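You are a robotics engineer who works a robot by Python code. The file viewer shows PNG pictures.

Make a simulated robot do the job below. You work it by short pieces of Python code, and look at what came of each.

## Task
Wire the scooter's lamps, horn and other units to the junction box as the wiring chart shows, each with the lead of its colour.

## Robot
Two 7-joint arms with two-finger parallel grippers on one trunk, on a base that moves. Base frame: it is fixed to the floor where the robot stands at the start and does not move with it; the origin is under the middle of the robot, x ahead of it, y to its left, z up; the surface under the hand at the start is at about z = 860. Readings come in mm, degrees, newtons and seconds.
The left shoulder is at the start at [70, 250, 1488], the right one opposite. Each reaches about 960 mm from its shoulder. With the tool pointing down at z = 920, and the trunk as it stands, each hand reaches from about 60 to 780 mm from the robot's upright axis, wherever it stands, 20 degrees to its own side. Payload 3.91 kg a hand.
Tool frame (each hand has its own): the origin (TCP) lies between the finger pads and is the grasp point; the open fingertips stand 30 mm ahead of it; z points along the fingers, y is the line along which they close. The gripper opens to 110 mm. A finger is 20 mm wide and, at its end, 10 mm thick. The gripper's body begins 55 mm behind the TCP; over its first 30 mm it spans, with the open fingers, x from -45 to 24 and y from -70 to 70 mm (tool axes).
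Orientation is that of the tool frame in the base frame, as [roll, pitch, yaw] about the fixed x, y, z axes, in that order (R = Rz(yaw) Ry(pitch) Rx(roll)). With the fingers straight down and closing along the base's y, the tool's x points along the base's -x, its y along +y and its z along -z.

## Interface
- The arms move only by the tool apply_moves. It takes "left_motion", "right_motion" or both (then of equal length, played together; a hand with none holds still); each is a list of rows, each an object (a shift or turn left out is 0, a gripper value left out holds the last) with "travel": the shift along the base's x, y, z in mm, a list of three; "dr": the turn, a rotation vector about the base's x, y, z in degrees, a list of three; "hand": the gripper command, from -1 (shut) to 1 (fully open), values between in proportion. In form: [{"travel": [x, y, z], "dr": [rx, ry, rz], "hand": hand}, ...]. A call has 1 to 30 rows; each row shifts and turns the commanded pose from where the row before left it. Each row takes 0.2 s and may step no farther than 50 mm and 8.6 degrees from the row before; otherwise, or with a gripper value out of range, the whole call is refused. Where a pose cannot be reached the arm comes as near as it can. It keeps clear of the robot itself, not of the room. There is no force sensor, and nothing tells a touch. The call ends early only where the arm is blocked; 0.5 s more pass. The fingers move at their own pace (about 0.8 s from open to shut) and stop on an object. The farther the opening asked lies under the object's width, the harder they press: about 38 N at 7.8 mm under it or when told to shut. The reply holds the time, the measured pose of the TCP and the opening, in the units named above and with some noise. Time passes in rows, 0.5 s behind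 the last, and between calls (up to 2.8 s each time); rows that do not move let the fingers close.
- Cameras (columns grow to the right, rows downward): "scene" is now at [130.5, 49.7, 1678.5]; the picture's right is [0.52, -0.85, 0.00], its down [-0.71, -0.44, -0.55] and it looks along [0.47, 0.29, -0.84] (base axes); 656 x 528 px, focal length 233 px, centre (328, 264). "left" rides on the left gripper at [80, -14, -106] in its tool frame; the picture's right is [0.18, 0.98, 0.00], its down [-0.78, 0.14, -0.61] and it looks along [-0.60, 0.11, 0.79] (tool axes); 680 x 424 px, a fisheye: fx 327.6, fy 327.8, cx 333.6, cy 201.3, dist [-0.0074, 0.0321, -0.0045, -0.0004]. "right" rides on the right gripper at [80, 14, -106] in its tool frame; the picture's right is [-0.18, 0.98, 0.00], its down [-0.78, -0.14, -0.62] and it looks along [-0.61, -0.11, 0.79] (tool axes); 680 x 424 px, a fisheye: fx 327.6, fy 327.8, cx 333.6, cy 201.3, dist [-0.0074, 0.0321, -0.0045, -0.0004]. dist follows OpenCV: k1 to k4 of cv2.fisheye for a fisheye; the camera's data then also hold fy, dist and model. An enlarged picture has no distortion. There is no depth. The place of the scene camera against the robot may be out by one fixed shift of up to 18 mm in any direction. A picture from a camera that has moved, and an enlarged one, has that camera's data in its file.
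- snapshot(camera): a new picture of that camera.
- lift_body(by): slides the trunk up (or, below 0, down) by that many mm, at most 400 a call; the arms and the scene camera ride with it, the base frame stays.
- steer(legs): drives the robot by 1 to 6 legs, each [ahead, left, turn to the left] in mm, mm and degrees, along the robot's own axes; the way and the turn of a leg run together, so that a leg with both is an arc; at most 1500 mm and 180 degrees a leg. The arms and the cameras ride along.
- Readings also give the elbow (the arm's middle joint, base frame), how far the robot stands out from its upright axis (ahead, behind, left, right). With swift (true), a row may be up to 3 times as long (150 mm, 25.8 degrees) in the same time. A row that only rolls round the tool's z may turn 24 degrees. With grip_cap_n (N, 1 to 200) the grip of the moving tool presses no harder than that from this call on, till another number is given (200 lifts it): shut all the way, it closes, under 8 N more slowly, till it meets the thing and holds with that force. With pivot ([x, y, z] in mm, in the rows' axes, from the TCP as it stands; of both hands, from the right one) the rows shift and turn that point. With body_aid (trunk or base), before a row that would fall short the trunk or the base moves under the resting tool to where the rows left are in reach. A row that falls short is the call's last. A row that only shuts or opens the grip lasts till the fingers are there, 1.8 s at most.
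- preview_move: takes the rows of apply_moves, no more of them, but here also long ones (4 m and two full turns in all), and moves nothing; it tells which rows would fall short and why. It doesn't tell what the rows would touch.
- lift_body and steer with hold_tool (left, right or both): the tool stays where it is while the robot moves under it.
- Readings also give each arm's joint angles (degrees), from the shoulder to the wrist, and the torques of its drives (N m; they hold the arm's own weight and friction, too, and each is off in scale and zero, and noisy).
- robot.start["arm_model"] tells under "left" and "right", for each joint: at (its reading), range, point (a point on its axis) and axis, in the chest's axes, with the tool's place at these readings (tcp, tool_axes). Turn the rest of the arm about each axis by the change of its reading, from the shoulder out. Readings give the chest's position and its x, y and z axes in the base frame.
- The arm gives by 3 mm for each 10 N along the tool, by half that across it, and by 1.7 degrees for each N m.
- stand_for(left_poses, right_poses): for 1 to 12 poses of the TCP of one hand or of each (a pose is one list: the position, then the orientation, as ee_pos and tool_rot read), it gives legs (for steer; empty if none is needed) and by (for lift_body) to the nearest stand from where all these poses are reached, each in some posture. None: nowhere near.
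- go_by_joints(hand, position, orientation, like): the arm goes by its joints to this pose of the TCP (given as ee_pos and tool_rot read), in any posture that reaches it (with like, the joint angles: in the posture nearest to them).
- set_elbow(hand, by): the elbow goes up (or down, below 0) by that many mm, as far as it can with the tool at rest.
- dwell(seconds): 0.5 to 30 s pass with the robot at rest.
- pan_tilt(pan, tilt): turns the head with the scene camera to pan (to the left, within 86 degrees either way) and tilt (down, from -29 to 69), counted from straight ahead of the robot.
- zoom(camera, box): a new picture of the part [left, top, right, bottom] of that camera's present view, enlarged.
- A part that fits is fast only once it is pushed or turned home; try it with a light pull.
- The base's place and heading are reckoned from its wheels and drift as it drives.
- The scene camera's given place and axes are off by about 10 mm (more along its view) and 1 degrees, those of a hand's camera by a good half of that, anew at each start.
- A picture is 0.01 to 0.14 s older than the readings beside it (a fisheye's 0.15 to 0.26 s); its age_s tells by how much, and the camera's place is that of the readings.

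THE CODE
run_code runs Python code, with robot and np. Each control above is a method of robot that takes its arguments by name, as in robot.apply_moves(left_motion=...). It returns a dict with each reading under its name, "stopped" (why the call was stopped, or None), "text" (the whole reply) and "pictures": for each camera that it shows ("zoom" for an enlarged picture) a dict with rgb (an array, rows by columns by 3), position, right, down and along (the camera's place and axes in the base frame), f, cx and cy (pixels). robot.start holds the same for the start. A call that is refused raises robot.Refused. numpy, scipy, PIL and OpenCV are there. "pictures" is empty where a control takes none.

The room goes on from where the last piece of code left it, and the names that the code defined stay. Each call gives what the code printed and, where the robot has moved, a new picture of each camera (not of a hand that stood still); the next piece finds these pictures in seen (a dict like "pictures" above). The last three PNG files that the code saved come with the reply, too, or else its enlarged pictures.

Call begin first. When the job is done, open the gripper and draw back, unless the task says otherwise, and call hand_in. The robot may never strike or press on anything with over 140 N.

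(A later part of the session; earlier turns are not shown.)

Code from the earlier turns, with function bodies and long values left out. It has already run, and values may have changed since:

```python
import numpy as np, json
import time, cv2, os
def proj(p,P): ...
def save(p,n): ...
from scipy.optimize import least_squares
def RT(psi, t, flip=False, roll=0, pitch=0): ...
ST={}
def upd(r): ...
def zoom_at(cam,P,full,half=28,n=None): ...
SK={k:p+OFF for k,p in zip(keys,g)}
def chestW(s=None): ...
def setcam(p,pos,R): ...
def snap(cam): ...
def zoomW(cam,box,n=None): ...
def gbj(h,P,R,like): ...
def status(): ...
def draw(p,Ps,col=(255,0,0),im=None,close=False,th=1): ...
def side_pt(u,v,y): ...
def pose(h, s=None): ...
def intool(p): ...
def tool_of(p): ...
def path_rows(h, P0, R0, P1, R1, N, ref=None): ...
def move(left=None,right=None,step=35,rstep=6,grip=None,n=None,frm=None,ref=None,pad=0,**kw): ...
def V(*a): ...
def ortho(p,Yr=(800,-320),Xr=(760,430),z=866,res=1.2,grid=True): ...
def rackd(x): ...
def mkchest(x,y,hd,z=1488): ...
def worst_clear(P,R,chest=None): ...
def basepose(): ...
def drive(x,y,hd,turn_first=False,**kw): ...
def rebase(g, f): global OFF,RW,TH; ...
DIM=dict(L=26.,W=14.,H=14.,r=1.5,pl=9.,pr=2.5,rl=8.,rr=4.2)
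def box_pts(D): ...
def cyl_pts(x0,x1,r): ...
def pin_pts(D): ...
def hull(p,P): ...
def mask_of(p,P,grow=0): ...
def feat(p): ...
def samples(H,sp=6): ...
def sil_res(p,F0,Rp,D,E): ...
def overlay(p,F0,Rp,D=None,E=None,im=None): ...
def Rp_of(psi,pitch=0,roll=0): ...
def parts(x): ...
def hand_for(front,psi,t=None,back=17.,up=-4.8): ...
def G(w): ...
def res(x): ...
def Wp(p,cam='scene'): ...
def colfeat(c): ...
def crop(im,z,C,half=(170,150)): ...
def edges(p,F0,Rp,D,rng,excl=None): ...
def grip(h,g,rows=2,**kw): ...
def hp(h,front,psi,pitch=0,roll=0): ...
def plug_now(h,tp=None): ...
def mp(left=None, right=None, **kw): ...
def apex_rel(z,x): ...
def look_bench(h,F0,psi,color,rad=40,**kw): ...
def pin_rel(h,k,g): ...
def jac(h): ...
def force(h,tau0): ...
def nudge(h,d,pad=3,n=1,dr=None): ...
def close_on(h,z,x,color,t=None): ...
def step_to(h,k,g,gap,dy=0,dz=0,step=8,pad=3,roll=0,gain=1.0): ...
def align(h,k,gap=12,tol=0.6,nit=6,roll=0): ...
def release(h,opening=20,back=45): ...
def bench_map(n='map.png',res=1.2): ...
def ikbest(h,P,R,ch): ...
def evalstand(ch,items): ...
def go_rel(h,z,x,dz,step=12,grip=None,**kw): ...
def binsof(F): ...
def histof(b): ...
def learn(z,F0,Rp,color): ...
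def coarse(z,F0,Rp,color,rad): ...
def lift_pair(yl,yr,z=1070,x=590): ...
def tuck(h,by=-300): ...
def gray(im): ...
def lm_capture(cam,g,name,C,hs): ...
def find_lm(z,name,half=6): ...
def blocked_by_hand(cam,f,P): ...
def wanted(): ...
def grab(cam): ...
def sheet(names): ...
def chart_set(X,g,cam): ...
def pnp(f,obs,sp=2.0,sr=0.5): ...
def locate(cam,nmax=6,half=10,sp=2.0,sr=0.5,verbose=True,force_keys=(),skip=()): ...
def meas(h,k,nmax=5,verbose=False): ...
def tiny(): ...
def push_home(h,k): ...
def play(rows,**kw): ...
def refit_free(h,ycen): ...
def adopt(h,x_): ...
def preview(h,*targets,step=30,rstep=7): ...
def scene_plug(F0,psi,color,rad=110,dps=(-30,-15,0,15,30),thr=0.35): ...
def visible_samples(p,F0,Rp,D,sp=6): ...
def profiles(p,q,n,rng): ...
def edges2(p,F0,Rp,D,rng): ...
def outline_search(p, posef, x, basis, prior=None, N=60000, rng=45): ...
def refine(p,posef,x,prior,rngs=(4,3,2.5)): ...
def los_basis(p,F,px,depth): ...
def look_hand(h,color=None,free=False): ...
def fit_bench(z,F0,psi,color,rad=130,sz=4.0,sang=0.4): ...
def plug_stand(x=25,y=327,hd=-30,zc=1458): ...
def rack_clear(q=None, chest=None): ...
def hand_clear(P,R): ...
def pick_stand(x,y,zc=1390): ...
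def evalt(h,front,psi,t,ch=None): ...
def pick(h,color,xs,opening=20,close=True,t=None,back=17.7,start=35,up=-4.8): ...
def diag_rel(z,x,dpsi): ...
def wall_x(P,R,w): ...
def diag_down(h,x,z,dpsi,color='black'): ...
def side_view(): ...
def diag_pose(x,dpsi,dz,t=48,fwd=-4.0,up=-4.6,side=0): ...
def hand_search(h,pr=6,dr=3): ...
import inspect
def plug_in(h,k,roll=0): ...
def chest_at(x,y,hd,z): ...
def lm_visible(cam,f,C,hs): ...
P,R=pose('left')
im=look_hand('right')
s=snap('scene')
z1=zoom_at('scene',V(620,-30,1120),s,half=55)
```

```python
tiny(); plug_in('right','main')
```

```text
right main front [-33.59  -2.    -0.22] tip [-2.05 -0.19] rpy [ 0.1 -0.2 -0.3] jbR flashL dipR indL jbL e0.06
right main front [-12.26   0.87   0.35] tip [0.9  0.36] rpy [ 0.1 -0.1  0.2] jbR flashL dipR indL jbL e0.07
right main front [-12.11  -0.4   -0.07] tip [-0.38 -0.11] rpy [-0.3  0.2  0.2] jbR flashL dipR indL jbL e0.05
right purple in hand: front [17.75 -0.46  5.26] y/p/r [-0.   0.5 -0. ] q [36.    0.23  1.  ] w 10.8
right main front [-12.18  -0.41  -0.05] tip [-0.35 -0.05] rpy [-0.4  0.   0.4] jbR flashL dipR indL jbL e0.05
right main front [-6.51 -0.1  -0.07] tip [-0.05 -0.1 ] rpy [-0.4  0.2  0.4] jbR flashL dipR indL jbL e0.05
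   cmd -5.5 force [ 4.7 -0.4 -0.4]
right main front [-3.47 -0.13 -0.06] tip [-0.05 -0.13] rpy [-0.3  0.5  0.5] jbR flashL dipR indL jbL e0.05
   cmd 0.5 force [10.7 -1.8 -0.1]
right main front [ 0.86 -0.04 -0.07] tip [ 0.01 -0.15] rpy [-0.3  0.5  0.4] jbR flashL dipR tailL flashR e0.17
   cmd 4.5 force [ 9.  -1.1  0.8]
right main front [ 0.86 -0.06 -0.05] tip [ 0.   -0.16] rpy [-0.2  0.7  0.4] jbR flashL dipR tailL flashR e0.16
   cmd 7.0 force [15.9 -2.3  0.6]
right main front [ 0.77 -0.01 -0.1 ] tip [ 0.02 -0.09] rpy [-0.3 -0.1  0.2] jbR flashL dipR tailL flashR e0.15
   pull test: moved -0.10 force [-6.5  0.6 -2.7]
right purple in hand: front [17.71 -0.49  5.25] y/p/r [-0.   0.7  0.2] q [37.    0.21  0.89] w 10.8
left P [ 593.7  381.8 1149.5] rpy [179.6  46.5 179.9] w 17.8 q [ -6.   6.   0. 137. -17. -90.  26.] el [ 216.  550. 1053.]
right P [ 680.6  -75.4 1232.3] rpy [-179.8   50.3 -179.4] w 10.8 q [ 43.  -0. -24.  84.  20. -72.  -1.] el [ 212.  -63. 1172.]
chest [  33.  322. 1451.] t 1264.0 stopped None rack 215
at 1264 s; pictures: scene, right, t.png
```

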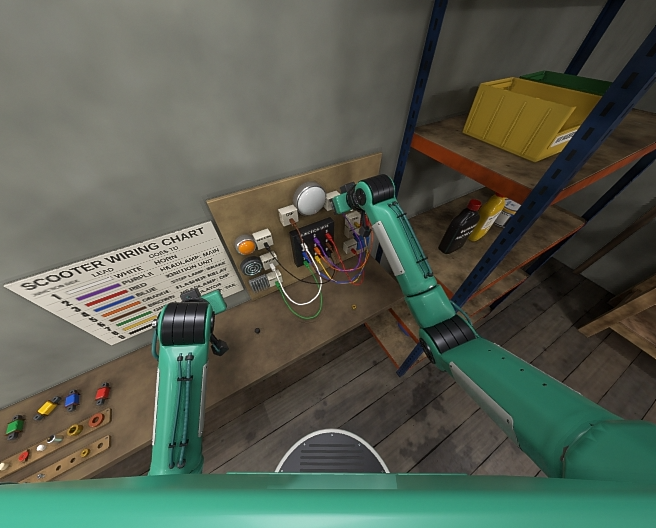

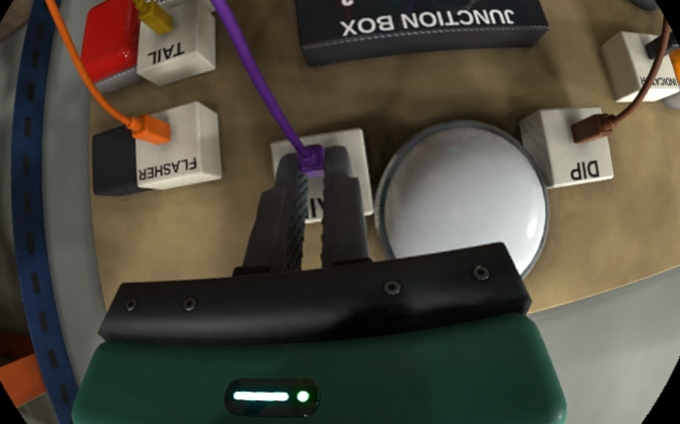

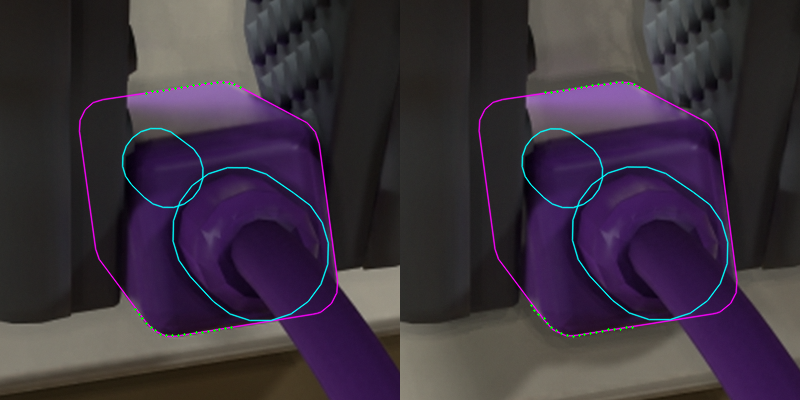

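```python
release('right',20,50)
P,R=pose('right'); move(right=(V(590,-70,1285),R),step=25)
move(right=(V(575,0,1245),RT(0,30)),step=25,grip={'right':G(100)},pad=5); status()
g,f,obs=locate('right',nmax=8,half=10,sp=4,sr=1)
def inspect_plugs(cam,g,keys,half=22):
    out={}
    for k in keys:
        roll=25 if k in('brake','ign') else 0; Rp=Rp_of(0,0,roll); c=SK[k]+V(-12,0,0)
        u,v=proj(g,c)[0]
        if not(15<u<665 and 10<v<410): print(k,'outside'); continue
        z=zoom_at(cam,c,g,half=half)
        if z is None: print(k,'none'); continue
        uv=proj(z,[SK[k]+V(8,0,0),SK[k]+V(-36,0,0)]); r=int(max(np.abs(uv[0]-uv[1]).max()*0.62,120))
        im=crop(overlay(z,SK[k],Rp),z,c,(r,r)); im=cv2.resize(np.ascontiguousarray(im[::-1,::-1]),(260,260),interpolation=cv2.INTER_AREA)
        cv2.putText(im,k,(4,18),0,0.6,(0,255,255),2); out[k]=im
    return out
def sheet(d,n=5):
    L=list(d.values()); L+=[np.zeros_like(L[0])]*(-len(L)%n); return np.vstack([np.hstack(L[i:i+n]) for i in range(0,len(L),n)])
d=inspect_plugs('right',g,list(SK)); save(sheet(d),'t.png')
```

```text
left P [ 593.9  381.8 1149.5] rpy [179.7  46.5 179.9] w 17.8 q [ -6.   6.   0. 137. -17. -90.  26.] el [ 216.  550. 1053.]
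right P [ 576.2   -1.1 1245.3] rpy [-179.8   30.2 -179.9] w 99.8 q [  40.   -2.  -29.  101.   19. -105.    9.] el [ 208.  -46. 1155.]
chest [  33.  322. 1451.] t 1269.4 stopped None rack 231
right pnp ['mainL', 'jbL', 'indR', 'tailL', 'regR', 'd3', 'ignL', 'hornR'] d [ 0.1  -1.69 -0.9   0.07  0.01 -0.08] res [0.11 0.24 0.07 0.05 0.05 0.3  0.03 0.1 ] failed ['d9', 'd6', 'd8', 'd7']
reg outside
at 1269 s; pictures: scene, right, t.png
```

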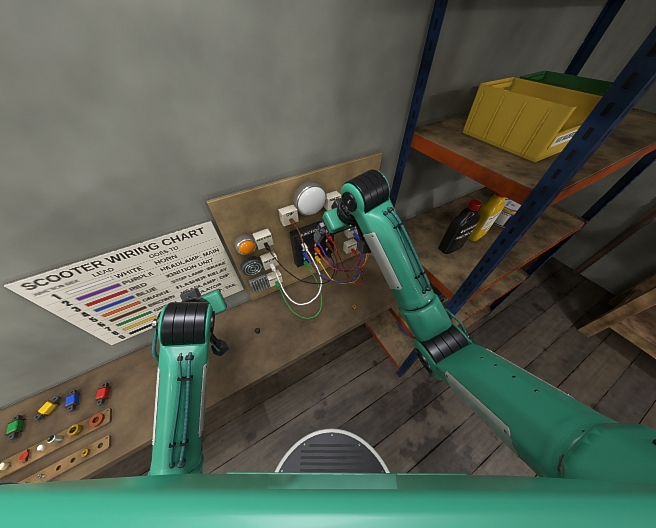

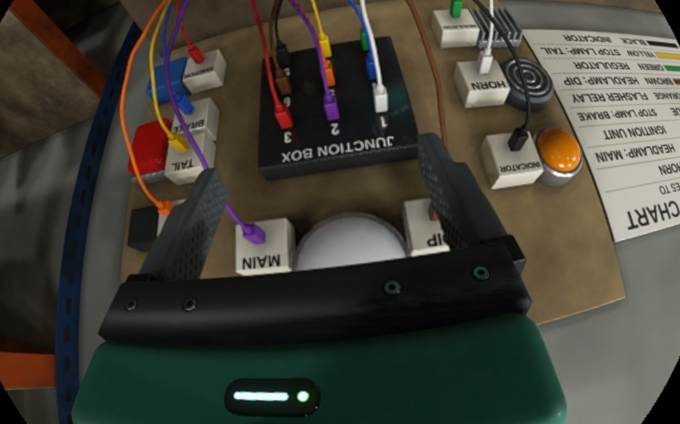

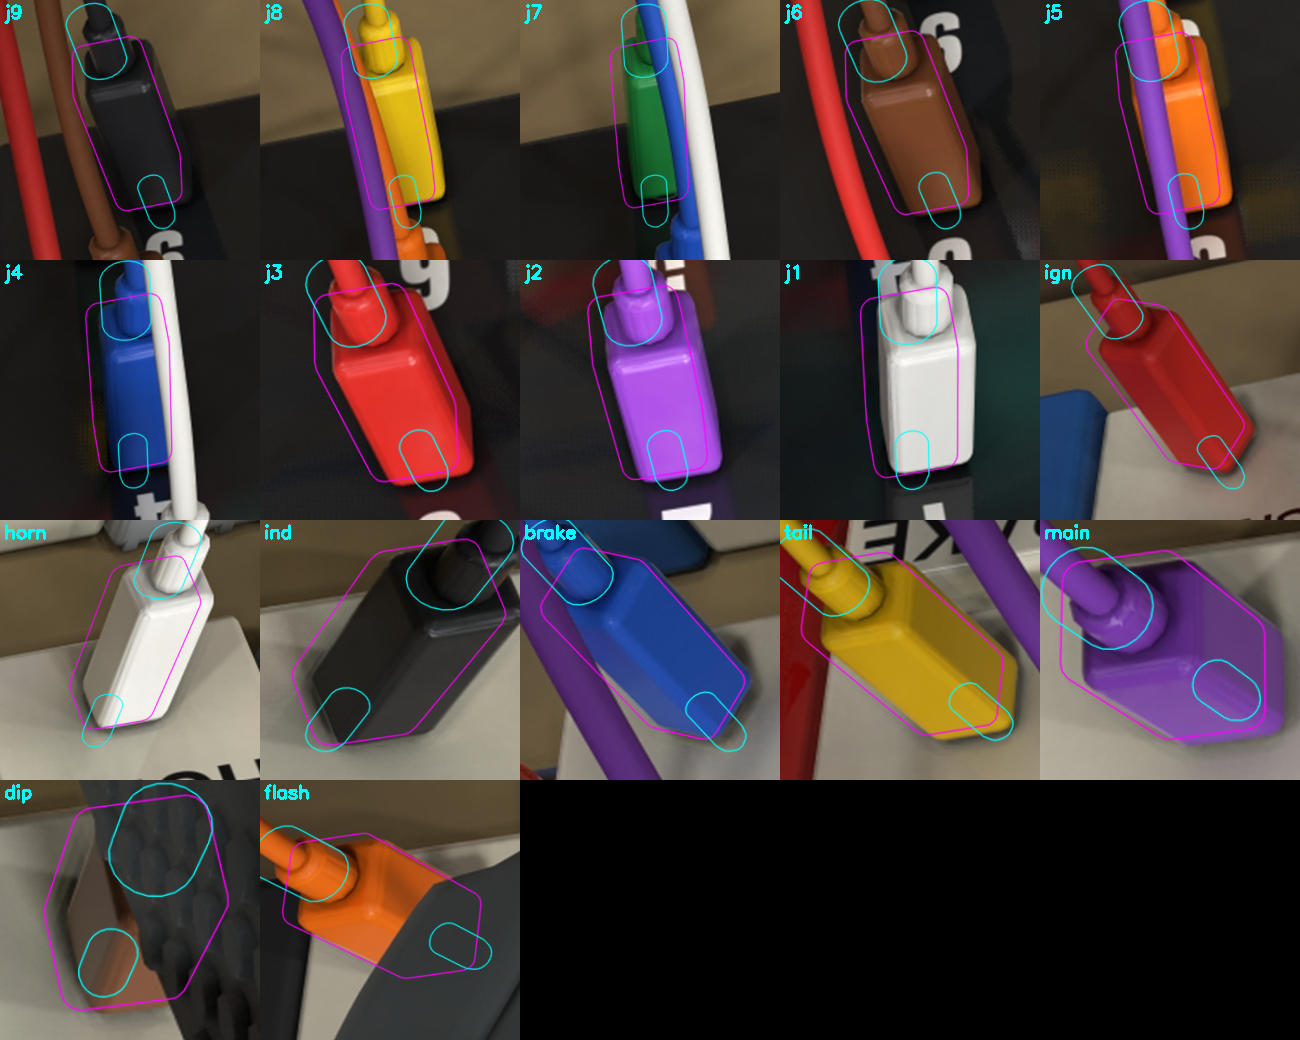

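```python
def corr(z,f,g):
    Rf=np.array([f['right'],f['down'],f['along']]).T; Rg=np.array([g['right'],g['down'],g['along']]).T; Q=Rg@Rf.T
    z=dict(z); z['position']=g['position']+Q@(z['position']-f['position'])
    for k in('right','down','along'): z[k]=Q@z[k]
    return z
def inspect_plugs(cam,f,g,keys,half=22):
    out={}
    for k in keys:
        roll=25 if k in('brake','ign') else 0; Rp=Rp_of(0,0,roll); c=SK[k]+V(-12,0,0)
        u,v=proj(g,c)[0]
        if not(15<u<665 and 10<v<410) or blocked_by_hand(cam,g,c): print(k,'not in view'); continue
        z=zoom_at(cam,c,g,half=half)
        if z is None: print(k,'none'); continue
        z=corr(z,f,g)
        uv=proj(z,[SK[k]+V(8,0,0),SK[k]+V(-36,0,0)]); r=int(max(np.abs(uv[0]-uv[1]).max()*0.62,100))
        im=crop(overlay(z,SK[k],Rp),z,c,(r,r)); im=cv2.resize(np.ascontiguousarray(im[::-1,::-1]),(260,260),interpolation=cv2.INTER_AREA)
        cv2.putText(im,k,(4,18),0,0.6,(0,255,255),2); out[k]=im
    return out
move(right=(V(540,-110,1270),RT(10,32)),step=25,grip={'right':G(12)},pad=5)
g,f,obs=locate('right',nmax=8,half=10,sp=4,sr=1)
d=inspect_plugs('right',f,g,list(SK)); save(sheet(d),'t.png')
```

```text
right pnp ['dipR', 'jbR', 'tailL', 'd7', 'ignL', 'indL', 'd1', 'regL'] d [-0.17  0.43 -0.    0.08  0.05 -0.12] res [0.11 0.19 0.08 0.08 0.02 0.09 0.21 0.05] failed ['tailR', 'd9']
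main not in view
at 1272 s; pictures: scene, right, t.png
```

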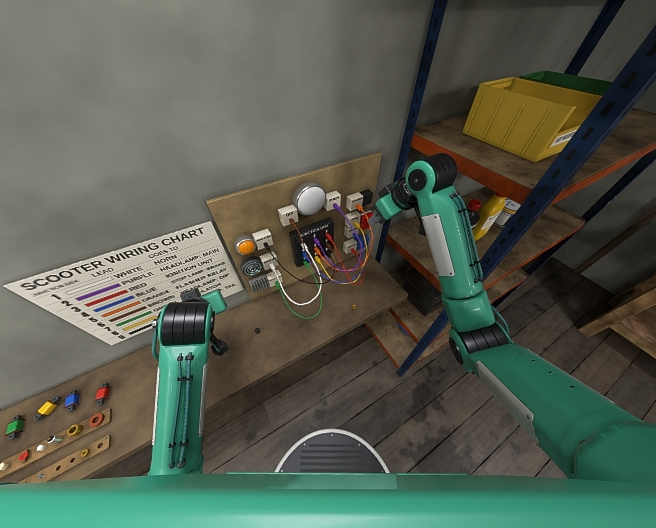

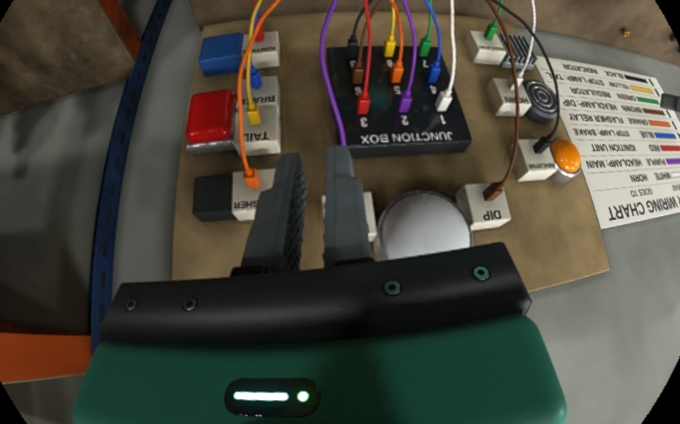

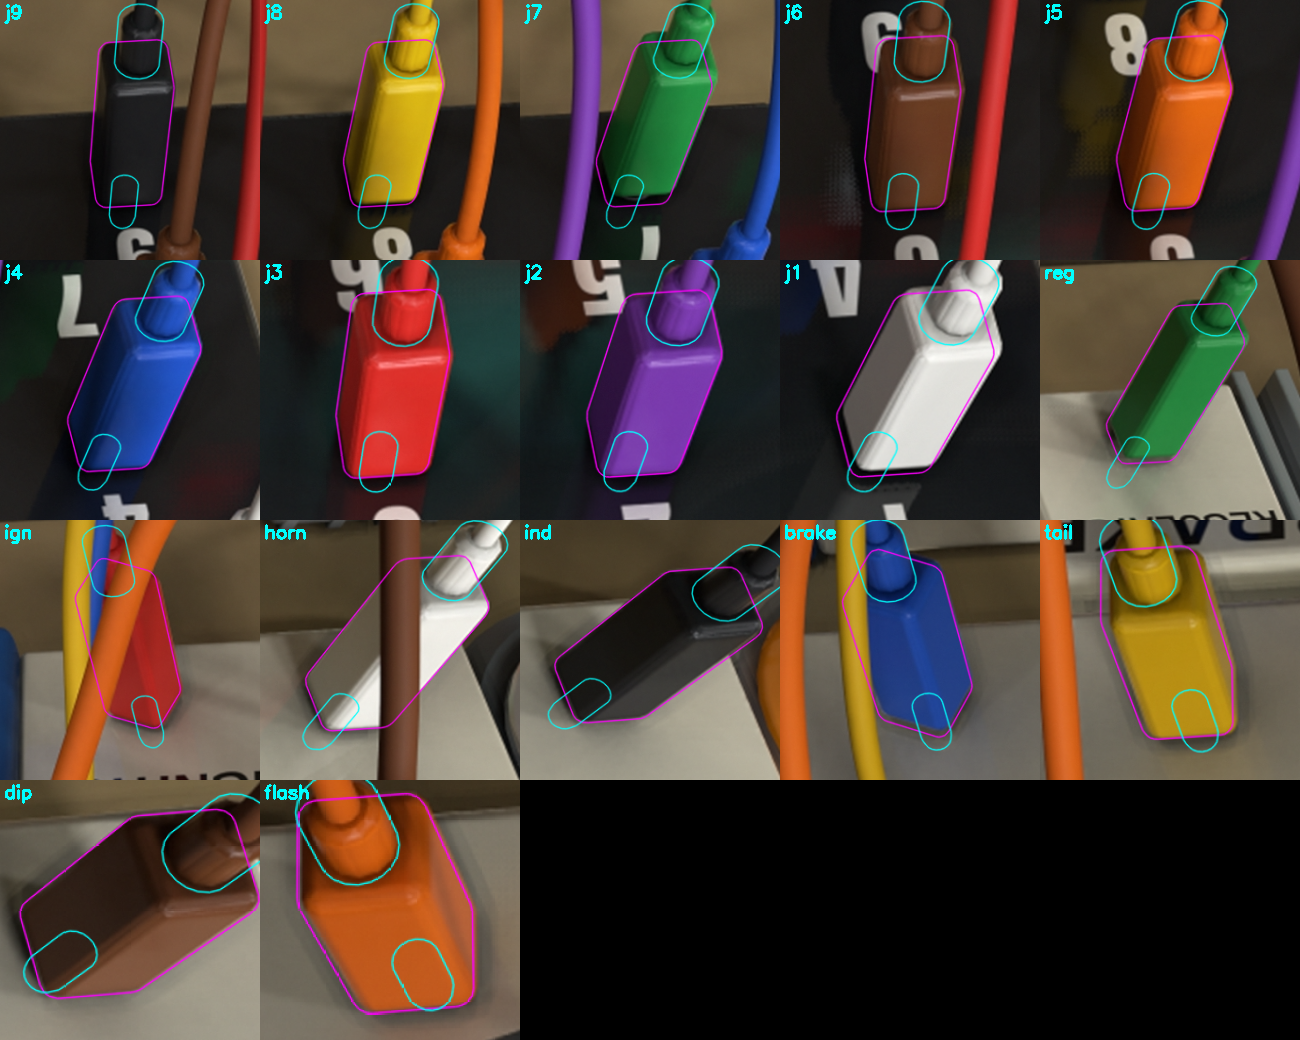

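```python
print(DIM)
def depth_fit(cam,f,g,k,half=22):
    r0=25 if k in('brake','ign') else 0; c=SK[k]+V(-12,0,0)
    u,v=proj(g,c)[0]
    if not(15<u<665 and 10<v<410) or blocked_by_hand(cam,g,c): return None
    z=zoom_at(cam,c,g,half=half)
    if z is None: return None
    z=corr(z,f,g); x=np.zeros(6)
    pf=lambda x:(SK[k]+x[:3],Rp_of(x[3],x[4],r0+x[5]))
    for rng in(14,10,6,4):
        E=edges(z,*pf(x),DIM,rng)
        s=least_squares(lambda x:np.r_[sil_res(z,*pf(x),DIM,E),x[1:3]/0.05,x[3:5]/0.5,x[5]/5],x,loss='cauchy',f_scale=1.0); x=s.x
    res=np.abs(sil_res(z,*pf(x),DIM,E))
    print('%-5s dx %.2f side %s ypr %s n %d in %.2f'%(k,x[0],np.round(x[1:3],2),np.round(x[3:],1),len(res),(res<1.2).mean()))
    return x,z,overlay(z,*pf(x),E=E)
Rr={k:depth_fit('right',f,g,k) for k in SK}
save(np.hstack([Rr[k][1]['rgb'][90:590,130:550][::-1,::-1] for k in('j7','j1','j4')]),'t.png')
```

```text
{'L': 26.0, 'W': 12.0, 'H': 12.0, 'r': 1.9, 'pl': 9.0, 'pr': 2.4, 'rl': 8.0, 'rr': 3.8}
j9    dx -0.78 side [ 0.31 -0.  ] ypr [0.6 3.4 0.2] n 67 in 0.90
j8    dx -0.71 side [ 0.26 -0.  ] ypr [0.2 0.5 1.1] n 73 in 0.95
j7    dx -1.36 side [ 0.85 -0.9 ] ypr [0.2 0.2 0.5] n 76 in 0.88
j6    dx -0.48 side [0.37 0.  ] ypr [-0.3  1.4  0.8] n 74 in 1.00
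j5    dx -0.27 side [ 0.32 -0.  ] ypr [0.4 0.8 0.2] n 73 in 0.97
j4    dx -0.25 side [ 0.27 -0.01] ypr [0.2 0.2 0.1] n 75 in 0.84
j3    dx -0.22 side [ 0.38 -0.  ] ypr [0.4 1.4 1.1] n 72 in 0.99
j2    dx 0.01 side [ 0.29 -0.03] ypr [0.1 0.1 0.1] n 73 in 0.97
j1    dx -1.54 side [0.39 0.  ] ypr [-0.1  0.8  0.2] n 75 in 1.00
reg   dx -1.32 side [ 0.31 -0.  ] ypr [0.1 0.  0.1] n 81 in 0.67
ign   dx -0.20 side [ 0.48 -0.  ] ypr [0.1 0.3 0.6] n 52 in 0.88
horn  dx -0.27 side [0.03 0.03] ypr [0.  0.  0.1] n 57 in 0.95
ind   dx 0.17 side [ 0.   -0.19] ypr [ 0.1  0.1 -1.8] n 87 in 0.64
brake dx -1.37 side [ 0.15 -0.1 ] ypr [-0.   0.1 -0.1] n 56 in 0.70
tail  dx -0.23 side [0.82 0.  ] ypr [-0.   0.6 -1.1] n 74 in 0.43
dip   dx -0.08 side [ 0.06 -0.07] ypr [ 0.  0. -0.] n 81 in 0.52
flash dx 3.50 side [-0.32 -1.85] ypr [ 0.1  0.  -3. ] n 69 in 0.88
at 1272 s; pictures: t.png
```

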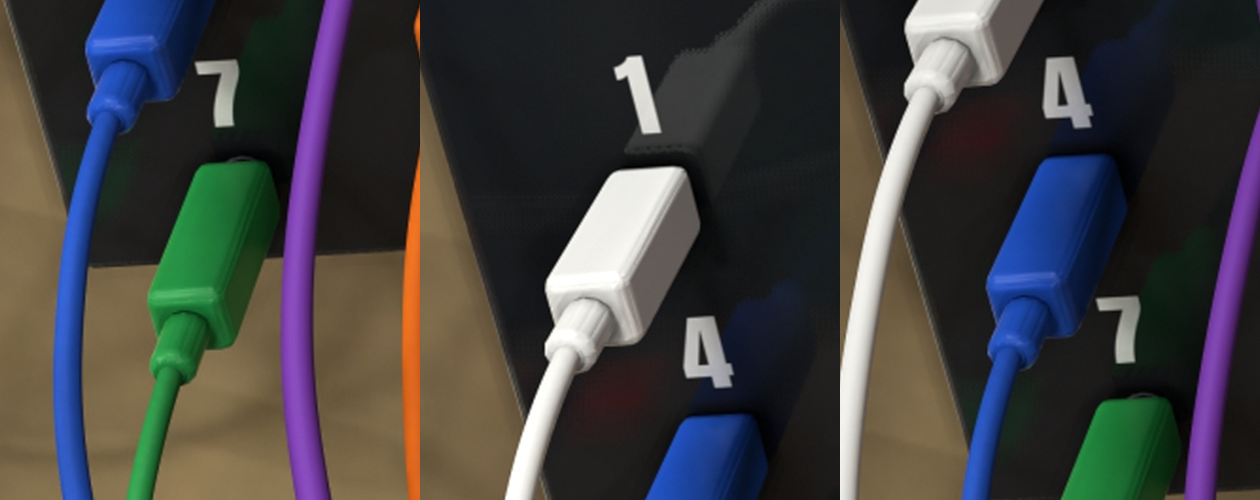

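```python
def depth_fit(cam,f,g,k,half=22,pr=True):
    r0=25 if k in('brake','ign') else 0; c=SK[k]+V(-12,0,0)
    u,v=proj(g,c)[0]
    if not(15<u<665 and 10<v<410) or blocked_by_hand(cam,g,c): return None
    z=zoom_at(cam,c,g,half=half)
    if z is None: return None
    z=corr(z,f,g); x=np.zeros(6)
    pf=lambda x:(SK[k]+x[:3],Rp_of(x[3],x[4],r0+x[5]))
    for rng in(14,10,6,4):
        E=edges(z,*pf(x),DIM,rng)
        s=least_squares(lambda d:np.r_[sil_res(z,*pf(d),DIM,E)/np.sqrt(np.sqrt(1+sil_res(z,*pf(x),DIM,E)**2)),d[1:3]/0.03,d[3:5]/0.2,d[5]/3],x); x=s.x
    res=np.abs(sil_res(z,*pf(x),DIM,E))
    if pr: print('%-5s dx %.2f side %s ypr %s n %d in %.2f'%(k,x[0],np.round(x[1:3],2),np.round(x[3:],1),len(res),(res<1.2).mean()))
    return x,z,overlay(z,*pf(x),E=E)
KS=['j7','j1','reg','brake','j8','j9','j4','j2','j6']
g,f,obs=locate('right',nmax=8,half=10,sp=4,sr=1)
R0={k:depth_fit('right',f,g,k) for k in KS}; t0=ST['time'] if 'time' in ST else None
for i in range(3): upd(robot.dwell(seconds=30))
g,f,obs=locate('right',nmax=8,half=10,sp=4,sr=1)
R1={k:depth_fit('right',f,g,k) for k in KS}
print({k:round(R1[k][0][0]-R0[k][0][0],2) for k in KS})
save(np.hstack([R[k][1]['rgb'][150:500,200:480][::-1,::-1] for k in('j7','j1') for R in(R0,R1)]),'t.png')
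```

```text
right pnp ['dipR', 'jbR', 'tailL', 'd7', 'ignL', 'indL', 'd1', 'regL'] d [-0.17  0.43 -0.    0.08  0.05 -0.12] res [0.11 0.19 0.08 0.08 0.02 0.09 0.21 0.05] failed ['tailR', 'd9']
j7    dx -2.32 side [0.11 0.05] ypr [-0.5  0.6  2.4] n 76 in 0.79
j1    dx -1.67 side [0.12 0.08] ypr [-0.8  0.7 -0.3] n 76 in 0.97
reg   dx -1.38 side [0.1  0.07] ypr [0.1 0.2 1.6] n 81 in 0.53
brake dx -1.37 side [ 0.09 -0.03] ypr [-0.1  0.2 -0.1] n 56 in 0.59
j8    dx -0.69 side [0.1  0.03] ypr [-0.2  0.3  0.8] n 75 in 0.89
j9    dx -0.38 side [0.07 0.01] ypr [-0.4  0.3 -0. ] n 66 in 0.73
j4    dx -0.33 side [0.1  0.05] ypr [-0.   0.3  0. ] n 75 in 0.76
j2    dx -0.15 side [0.1  0.04] ypr [-0.2  0.3  0.1] n 72 in 0.92
j6    dx -0.39 side [0.16 0.03] ypr [-1.   0.3  0.7] n 73 in 0.88
right pnp ['dipR', 'jbR', 'tailR', 'd7', 'ignL', 'indL', 'd1', 'regL'] d [-0.17  0.57 -0.07  0.08  0.05 -0.12] res [0.11 0.18 0.09 0.08 0.03 0.09 0.21 0.06] failed ['d9']
j7    dx -2.33 side [0.11 0.05] ypr [-0.4  0.6  1.8] n 76 in 0.79
j1    dx -1.67 side [0.12 0.08] ypr [-0.7  0.7 -0.3] n 77 in 0.97
reg   dx -1.31 side [0.1  0.06] ypr [0.1 0.1 0.4] n 81 in 0.54
brake dx -1.40 side [ 0.09 -0.03] ypr [-0.1  0.2 -0.1] n 56 in 0.61
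j8    dx -0.70 side [0.1  0.03] ypr [-0.2  0.3  0.7] n 75 in 0.92
j9    dx -0.34 side [0.08 0.01] ypr [-0.4  0.2 -0. ] n 72 in 0.78
j4    dx -0.32 side [0.1  0.05] ypr [0.  0.3 0. ] n 76 in 0.80
j2    dx -0.16 side [0.1  0.04] ypr [-0.1  0.3  0.1] n 72 in 0.93
j6    dx -0.41 side [0.14 0.03] ypr [-1.1  0.4  0.8] n 74 in 0.86
{'j7': np.float64(-0.01), 'j1': np.float64(-0.0), 'reg': np.float64(0.07), 'brake': np.float64(-0.03), 'j8': np.float64(-0.0), 'j9': np.float64(0.04), 'j4': np.float64(0.0), 'j2': np.float64(-0.0), 'j6': np.float64(-0.02)}
at 1362 s; pictures: scene, t.png
```

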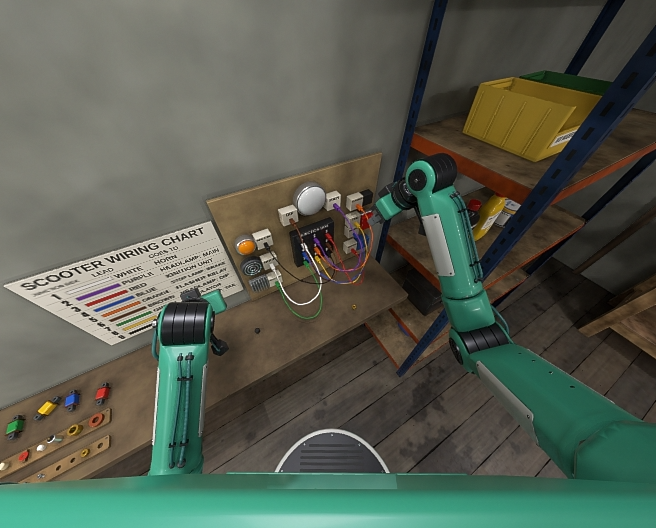

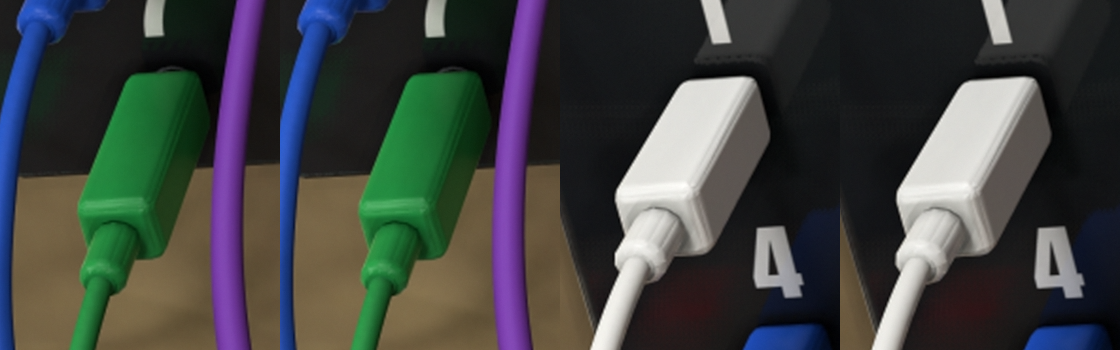

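```python
tiny()
P,R=pose('right'); move(right=(V(520,-130,1275),R),step=25)
T=hand_for(V(640,330,1120),-62,55); print(preview('left',T)[:300], wall_x(*T,18)); evalt('left',(640,330,1120),-62,55)
move(left=T,step=25,pad=4); status()
g,f,obs=locate('left',nmax=8,half=10,sp=4,sr=1)
R2={k:depth_fit('left',f,g,k,half=26) for k in ('j1','j4','j7','j2','j5','j8','j3','j6','j9','reg','horn','ind')}
ks=[k for k in ('j1','j4','j7','reg','horn','j8') if R2[k]]
L=[cv2.resize(np.ascontiguousarray(R2[k][1]['rgb'][::-1,::-1]),(430,430)) for k in ks]; L+=[L[0]*0]*(6-len(L))
save(np.vstack([np.hstack(L[:3]),np.hstack(L[3:])]),'t.png'); print(ks)
```

```text
every row is in reach (np.float64(654.1805442159772), np.float64(658.2755564727402))
left (640, 330, 1120) -62 55 err 0 margin 20 [ -8.  70. -17. 124.  49. -27.  13.] wrist [ 552.  495. 1247.] worst 430
left P [ 623.2  359.9 1141.9] rpy [180.   54.7 118. ] w 17.8 q [-12.  38.   8. 125.  56. -57. -17.] el [ 295.  743. 1139.]
right P [ 521.3 -131.  1275.1] rpy [-179.9   32.  -170.2] w 11.8 q [  42.   13.  -18.  104.   38. -105.   -6.] el [ 159. -139. 1176.]
chest [  33.  322. 1452.] t 1366.2 stopped None rack 145
left pnp ['indL', 'regL', 'c4', 'hornL', 'd4', 'c6'] d [ 2.7   0.68  0.34  0.01 -0.05 -0.24] res [0.09 0.06 0.23 0.07 0.03 0.29] failed []
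j1    dx -1.66 side [-0.01  0.04] ypr [0.  0.3 0. ] n 67 in 0.97
j4    dx -0.17 side [-0.01  0.03] ypr [ 0.  -0.   0.1] n 68 in 0.74
j7    dx -2.27 side [-0.02  0.06] ypr [0.2 0.6 3.3] n 62 in 0.90
j2    dx 1.15 side [ 0. -0.] ypr [-0.  -0.1  2.8] n 34 in 0.82
j5    dx -0.06 side [-0.    0.01] ypr [0.  0.2 0.7] n 47 in 0.96
j8    dx -0.40 side [-0.  0.] ypr [-0.   0.   1.9] n 47 in 0.87
j3    dx -0.90 side [ 0.   -0.01] ypr [-0.  -0.1 -1.4] n 44 in 0.55
j6    dx -0.15 side [-0.01  0.05] ypr [0.1 0.3 6.2] n 55 in 0.69
j9    dx -0.54 side [-0.01  0.04] ypr [0.1 0.3 4.9] n 58 in 0.33
reg   dx -1.17 side [-0.05  0.05] ypr [-0.   0.   2.9] n 94 in 0.84
horn  dx -0.17 side [ 0.   -0.02] ypr [-0.  -0.3 -0.8] n 87 in 0.89
['j1', 'j4', 'j7', 'reg', 'horn', 'j8']
at 1366 s; pictures: scene, right, left, t.png
```

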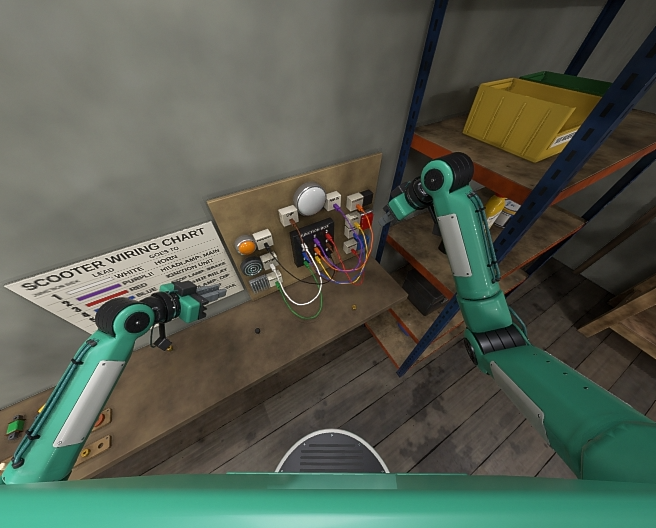

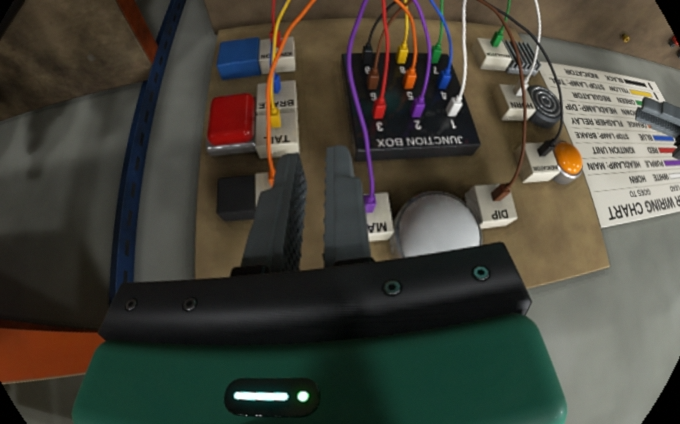

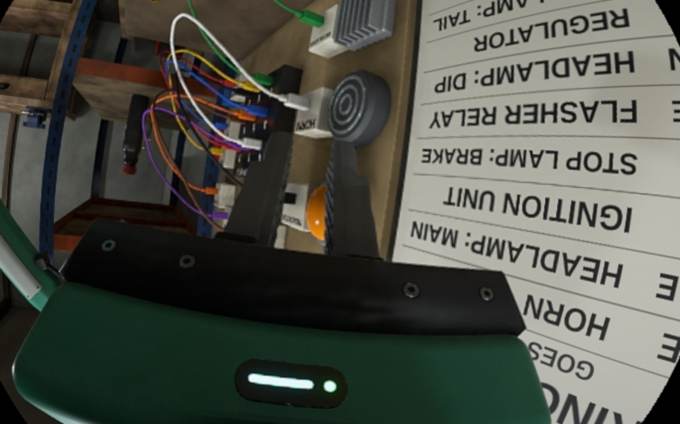

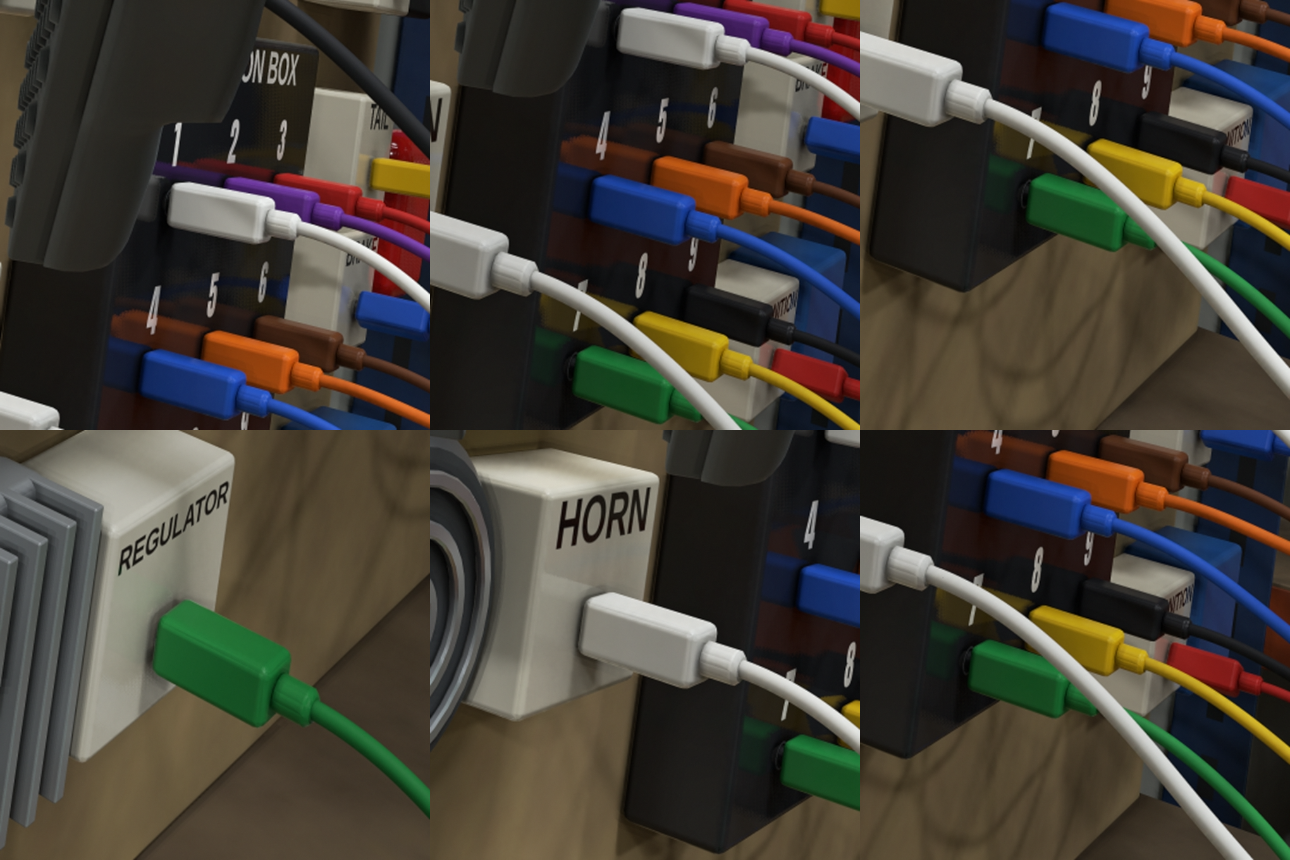

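```python
VW=[]
zl=corr(zoomW('left',[60,0,400,250]),f,g); VW.append(zl)
gr,fr,obs=locate('right',nmax=6,half=10,sp=4,sr=1)
s=snap('scene'); zs=zoom_at('scene',V(630,10,1050),s,half=62)
save(zl['rgb'],'a.png'); save(zs['rgb'],'b.png')
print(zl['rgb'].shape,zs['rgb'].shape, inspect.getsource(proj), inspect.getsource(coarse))
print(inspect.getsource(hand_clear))
```

```text
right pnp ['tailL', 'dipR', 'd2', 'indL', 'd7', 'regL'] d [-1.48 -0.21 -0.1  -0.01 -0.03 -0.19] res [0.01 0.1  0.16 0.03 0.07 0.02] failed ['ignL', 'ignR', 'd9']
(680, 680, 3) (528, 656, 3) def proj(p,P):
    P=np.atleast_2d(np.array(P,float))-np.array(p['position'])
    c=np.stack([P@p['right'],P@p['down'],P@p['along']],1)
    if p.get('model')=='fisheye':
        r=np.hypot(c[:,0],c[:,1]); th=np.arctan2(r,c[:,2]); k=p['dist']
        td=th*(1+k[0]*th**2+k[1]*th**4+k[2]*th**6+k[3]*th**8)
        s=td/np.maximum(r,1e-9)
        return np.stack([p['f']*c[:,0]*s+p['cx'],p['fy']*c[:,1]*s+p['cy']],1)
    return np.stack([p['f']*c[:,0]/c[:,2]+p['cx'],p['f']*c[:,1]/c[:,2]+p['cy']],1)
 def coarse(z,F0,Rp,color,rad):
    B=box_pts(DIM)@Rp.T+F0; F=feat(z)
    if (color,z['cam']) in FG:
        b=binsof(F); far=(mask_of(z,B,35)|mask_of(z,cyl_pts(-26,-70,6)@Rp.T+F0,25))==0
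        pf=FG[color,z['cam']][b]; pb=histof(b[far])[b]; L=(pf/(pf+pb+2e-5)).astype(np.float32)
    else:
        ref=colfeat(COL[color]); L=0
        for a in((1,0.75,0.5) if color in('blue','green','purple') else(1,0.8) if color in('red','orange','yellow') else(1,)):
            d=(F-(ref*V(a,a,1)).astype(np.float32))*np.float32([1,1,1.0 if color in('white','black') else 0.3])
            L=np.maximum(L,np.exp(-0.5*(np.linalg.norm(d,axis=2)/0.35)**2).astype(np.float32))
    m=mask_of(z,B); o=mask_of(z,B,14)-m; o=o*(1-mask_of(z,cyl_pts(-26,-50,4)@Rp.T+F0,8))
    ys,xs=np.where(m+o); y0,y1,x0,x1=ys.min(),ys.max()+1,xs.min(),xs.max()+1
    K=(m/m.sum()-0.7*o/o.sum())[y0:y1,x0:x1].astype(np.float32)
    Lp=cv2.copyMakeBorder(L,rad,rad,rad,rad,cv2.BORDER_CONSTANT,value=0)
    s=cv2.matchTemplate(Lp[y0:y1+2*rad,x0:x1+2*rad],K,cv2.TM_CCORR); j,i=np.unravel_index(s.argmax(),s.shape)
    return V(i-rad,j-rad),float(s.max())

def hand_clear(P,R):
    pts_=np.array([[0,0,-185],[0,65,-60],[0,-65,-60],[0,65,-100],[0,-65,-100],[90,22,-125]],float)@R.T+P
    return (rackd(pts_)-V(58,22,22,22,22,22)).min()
at 1366 s; pictures: a.png, b.png
```

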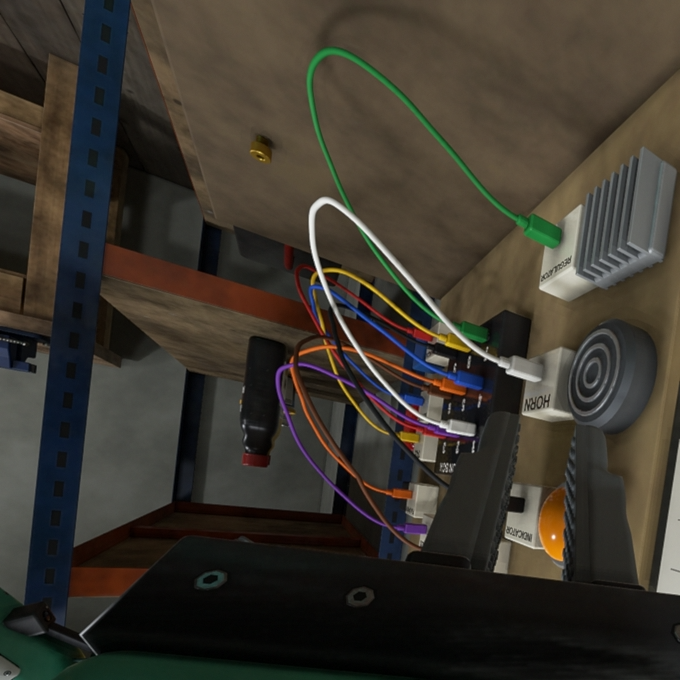

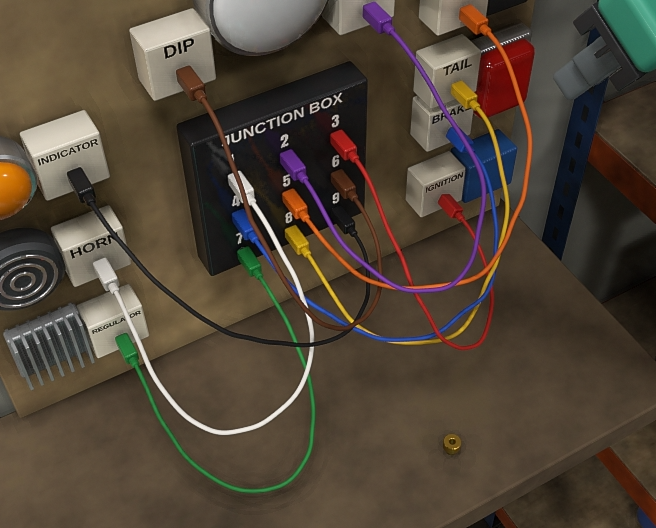

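```python
from scipy.interpolate import BSpline
PS=dict(green=[(258,280),(280,315),(300,355),(313,400),(312,450),(295,478),(255,491),(215,480),(180,448),(155,410),(135,365)],
white=[(252,203),(275,240),(298,285),(311,330),(305,380),(275,418),(225,433),(185,418),(155,380),(133,335),(117,293)],
black=[(92,205),(120,243),(160,285),(210,322),(255,341),(300,345),(345,335),(365,305),(367,270),(356,235)],
brown=[(203,100),(225,140),(243,190),(260,240),(280,280),(310,315),(345,327),(370,315),(381,280),(377,240),(355,200)],
blue=[(252,238),(280,275),(320,312),(360,335),(410,341),(455,322),(490,290),(497,240),(492,190),(472,152)],
yellow=[(306,255),(325,290),(350,322),(390,341),(440,340),(475,315),(500,260),(509,200),(500,145),(478,108)],
orange=[(304,218),(330,255),(365,278),(420,287),(470,280),(505,255),(525,200),(528,130),(515,70),(490,32)],
purple=[(303,180),(325,225),(360,262),(400,286),(440,291),(470,270),(485,220),(480,170),(445,100),(392,30)],
red=[(356,160),(380,210),(400,270),(425,315),(460,347),(485,335),(492,300),(483,255),(462,222)])
PL=dict(green=[(520,220),(480,185),(440,135),(400,95),(360,62),(330,51),(312,68),(313,120),(330,170),(360,225),(400,285),(445,322)],
white=[(500,362),(460,335),(420,295),(380,245),(345,208),(325,201),(312,220),(316,265),(335,320),(370,375),(410,410),(440,424)],
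black=[(447,485),(410,455),(375,415),(348,370),(333,330),(328,310)],
brown=[(420,550),(385,525),(345,475),(315,420),(298,375),(300,350),(320,337)],
blue=[(450,378),(410,355),(370,318),(340,294),(318,287),(316,310),(380,392),(405,400)],
yellow=[(440,340),(400,312),(360,282),(325,271),(312,285),(360,405),(380,430),(400,438)],
orange=[(435,385),(400,370),(360,353),(320,346),(297,355),(295,390),(315,435),(350,480),(390,494)],
purple=[(430,428),(380,400),(330,375),(290,367),(278,385),(290,435),(330,490),(370,520),(398,528)],
red=[(415,332),(370,300),(330,275),(305,266),(296,280),(310,310)])
ENDS=dict(green=('j7','reg'),white=('j1','horn'),black=('j9','ind'),brown=('j6','dip'),blue=('j4','brake'),yellow=('j8','tail'),orange=('j5','flash'),purple=('j2','main'),red=('j3','ign'))
# scene camera shift from boot ends
bo={'j7':(258,280),'reg':(135,365),'j1':(252,203),'horn':(117,293),'ind':(92,205),'dip':(203,100),'tail':(478,108),'flash':(490,32),'main':(392,30),'j3':(356,160),'ign':(462,222),'j2':(303,180)}
def zs_with(d): return dict(zs,position=zs['position']+d)
d=least_squares(lambda d:np.r_[(proj(zs_with(d),[SK[k]+V(-35,0,0) for k in bo])-np.array(list(bo.values()))).ravel(),d/8],np.zeros(3)).x; zs2=zs_with(d); print(d)
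NC=9; kn=np.r_[[0]*3,np.linspace(0,1,NC-2),[1]*3]; B=BSpline.design_matrix(np.linspace(0,1-1e-9,120),kn,3).toarray()
def segd(q,uv):
    a=uv[:-1];b=uv[1:]-a; t=np.clip(((q[:,None]-a)*b).sum(2)/((b*b).sum(1)+1e-9),0,1)
    return np.linalg.norm(q[:,None]-a-t[...,None]*b,axis=2).min(1)
CAB={}
for c,(ka,kb) in ENDS.items():
    A,Z=SK[ka]+V(-35,0,0),SK[kb]+V(-35,0,0)
    s_=np.linspace(0,1,NC); ph=s_*np.pi
    C0=A+(Z-A)*((1-np.cos(ph))/2)[:,None]+np.outer(np.sin(ph),V(-130,0,-65))
    def cur(x): return B@np.vstack([A,x.reshape(-1,3),Z])
    def rs(x):
        X=cur(x); ds=np.linalg.norm(np.diff(X,axis=0),axis=1); Cc=np.vstack([A,x.reshape(-1,3),Z])
        return np.r_[segd(np.array(PS[c],float),proj(zs2,X))/2,segd(np.array(PL[c],float),proj(zl,X))/2,(ds.sum()-383)/4,(ds-ds.mean())[::4]/0.8,np.diff(X,3,axis=0)[::3].ravel()/0.06,(Cc[1]-A)[1:]/6,(Cc[-2]-Z)[1:]/6]
    s=least_squares(rs,C0[1:-1].ravel(),loss='soft_l1'); CAB[c]=cur(s.x); X=CAB[c]
    print(c,'cost %.0f'%s.cost,np.round(X[::15]).astype(int).tolist())
ims=[]
for p_ in (zs2,zl):
    im=p_['rgb'].copy()
    for c,X in CAB.items(): cv2.polylines(im,[np.int32(proj(p_,X))],False,(0,255,255),1)
    ims.append(im[:528] if p_ is zs2 else im[30:558])
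save(np.hstack(ims),'t.png')
```

```text
[-2.75 -2.31 -0.2 ]
green cost 4 [[680, 48, 1001], [636, 47, 986], [599, 47, 953], [567, 57, 917], [549, 88, 890], [560, 131, 891], [595, 161, 912], [637, 171, 939]]
white cost 2 [[680, 48, 1094], [634, 46, 1078], [598, 45, 1046], [572, 59, 1007], [560, 95, 980], [570, 142, 983], [598, 167, 1010], [638, 172, 1040]]
black cost 1 [[680, -48, 1001], [635, -34, 998], [597, -5, 1004], [578, 35, 1020], [581, 78, 1042], [590, 114, 1073], [609, 142, 1107], [641, 161, 1138]]
brown cost 1 [[680, -48, 1048], [633, -42, 1039], [592, -19, 1032], [567, 18, 1044], [564, 53, 1077], [580, 74, 1118], [607, 78, 1157], [641, 77, 1193]]
blue cost 10 [[680, 48, 1047], [637, 40, 1031], [602, 16, 1003], [577, -20, 984], [568, -67, 978], [575, -116, 983], [601, -146, 1007], [637, -163, 1036]]
yellow cost 7 [[680, 0, 1001], [634, 2, 988], [596, -19, 967], [572, -60, 960], [569, -104, 973], [587, -139, 1003], [613, -162, 1038], [643, -171, 1075]]
orange cost 7 [[680, 0, 1048], [633, -3, 1041], [595, -30, 1033], [569, -73, 1035], [559, -114, 1055], [575, -142, 1091], [601, -158, 1132], [636, -167, 1164]]
purple cost 6 [[680, 0, 1094], [635, 3, 1079], [588, -13, 1063], [554, -46, 1062], [550, -79, 1085], [569, -93, 1129], [599, -92, 1168], [637, -83, 1197]]
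red cost 6 [[680, -48, 1094], [638, -46, 1072], [602, -44, 1039], [571, -53, 1002], [553, -77, 965], [564, -114, 939], [597, -149, 929], [639, -168, 940]]
at 1366 s; pictures: t.png
```

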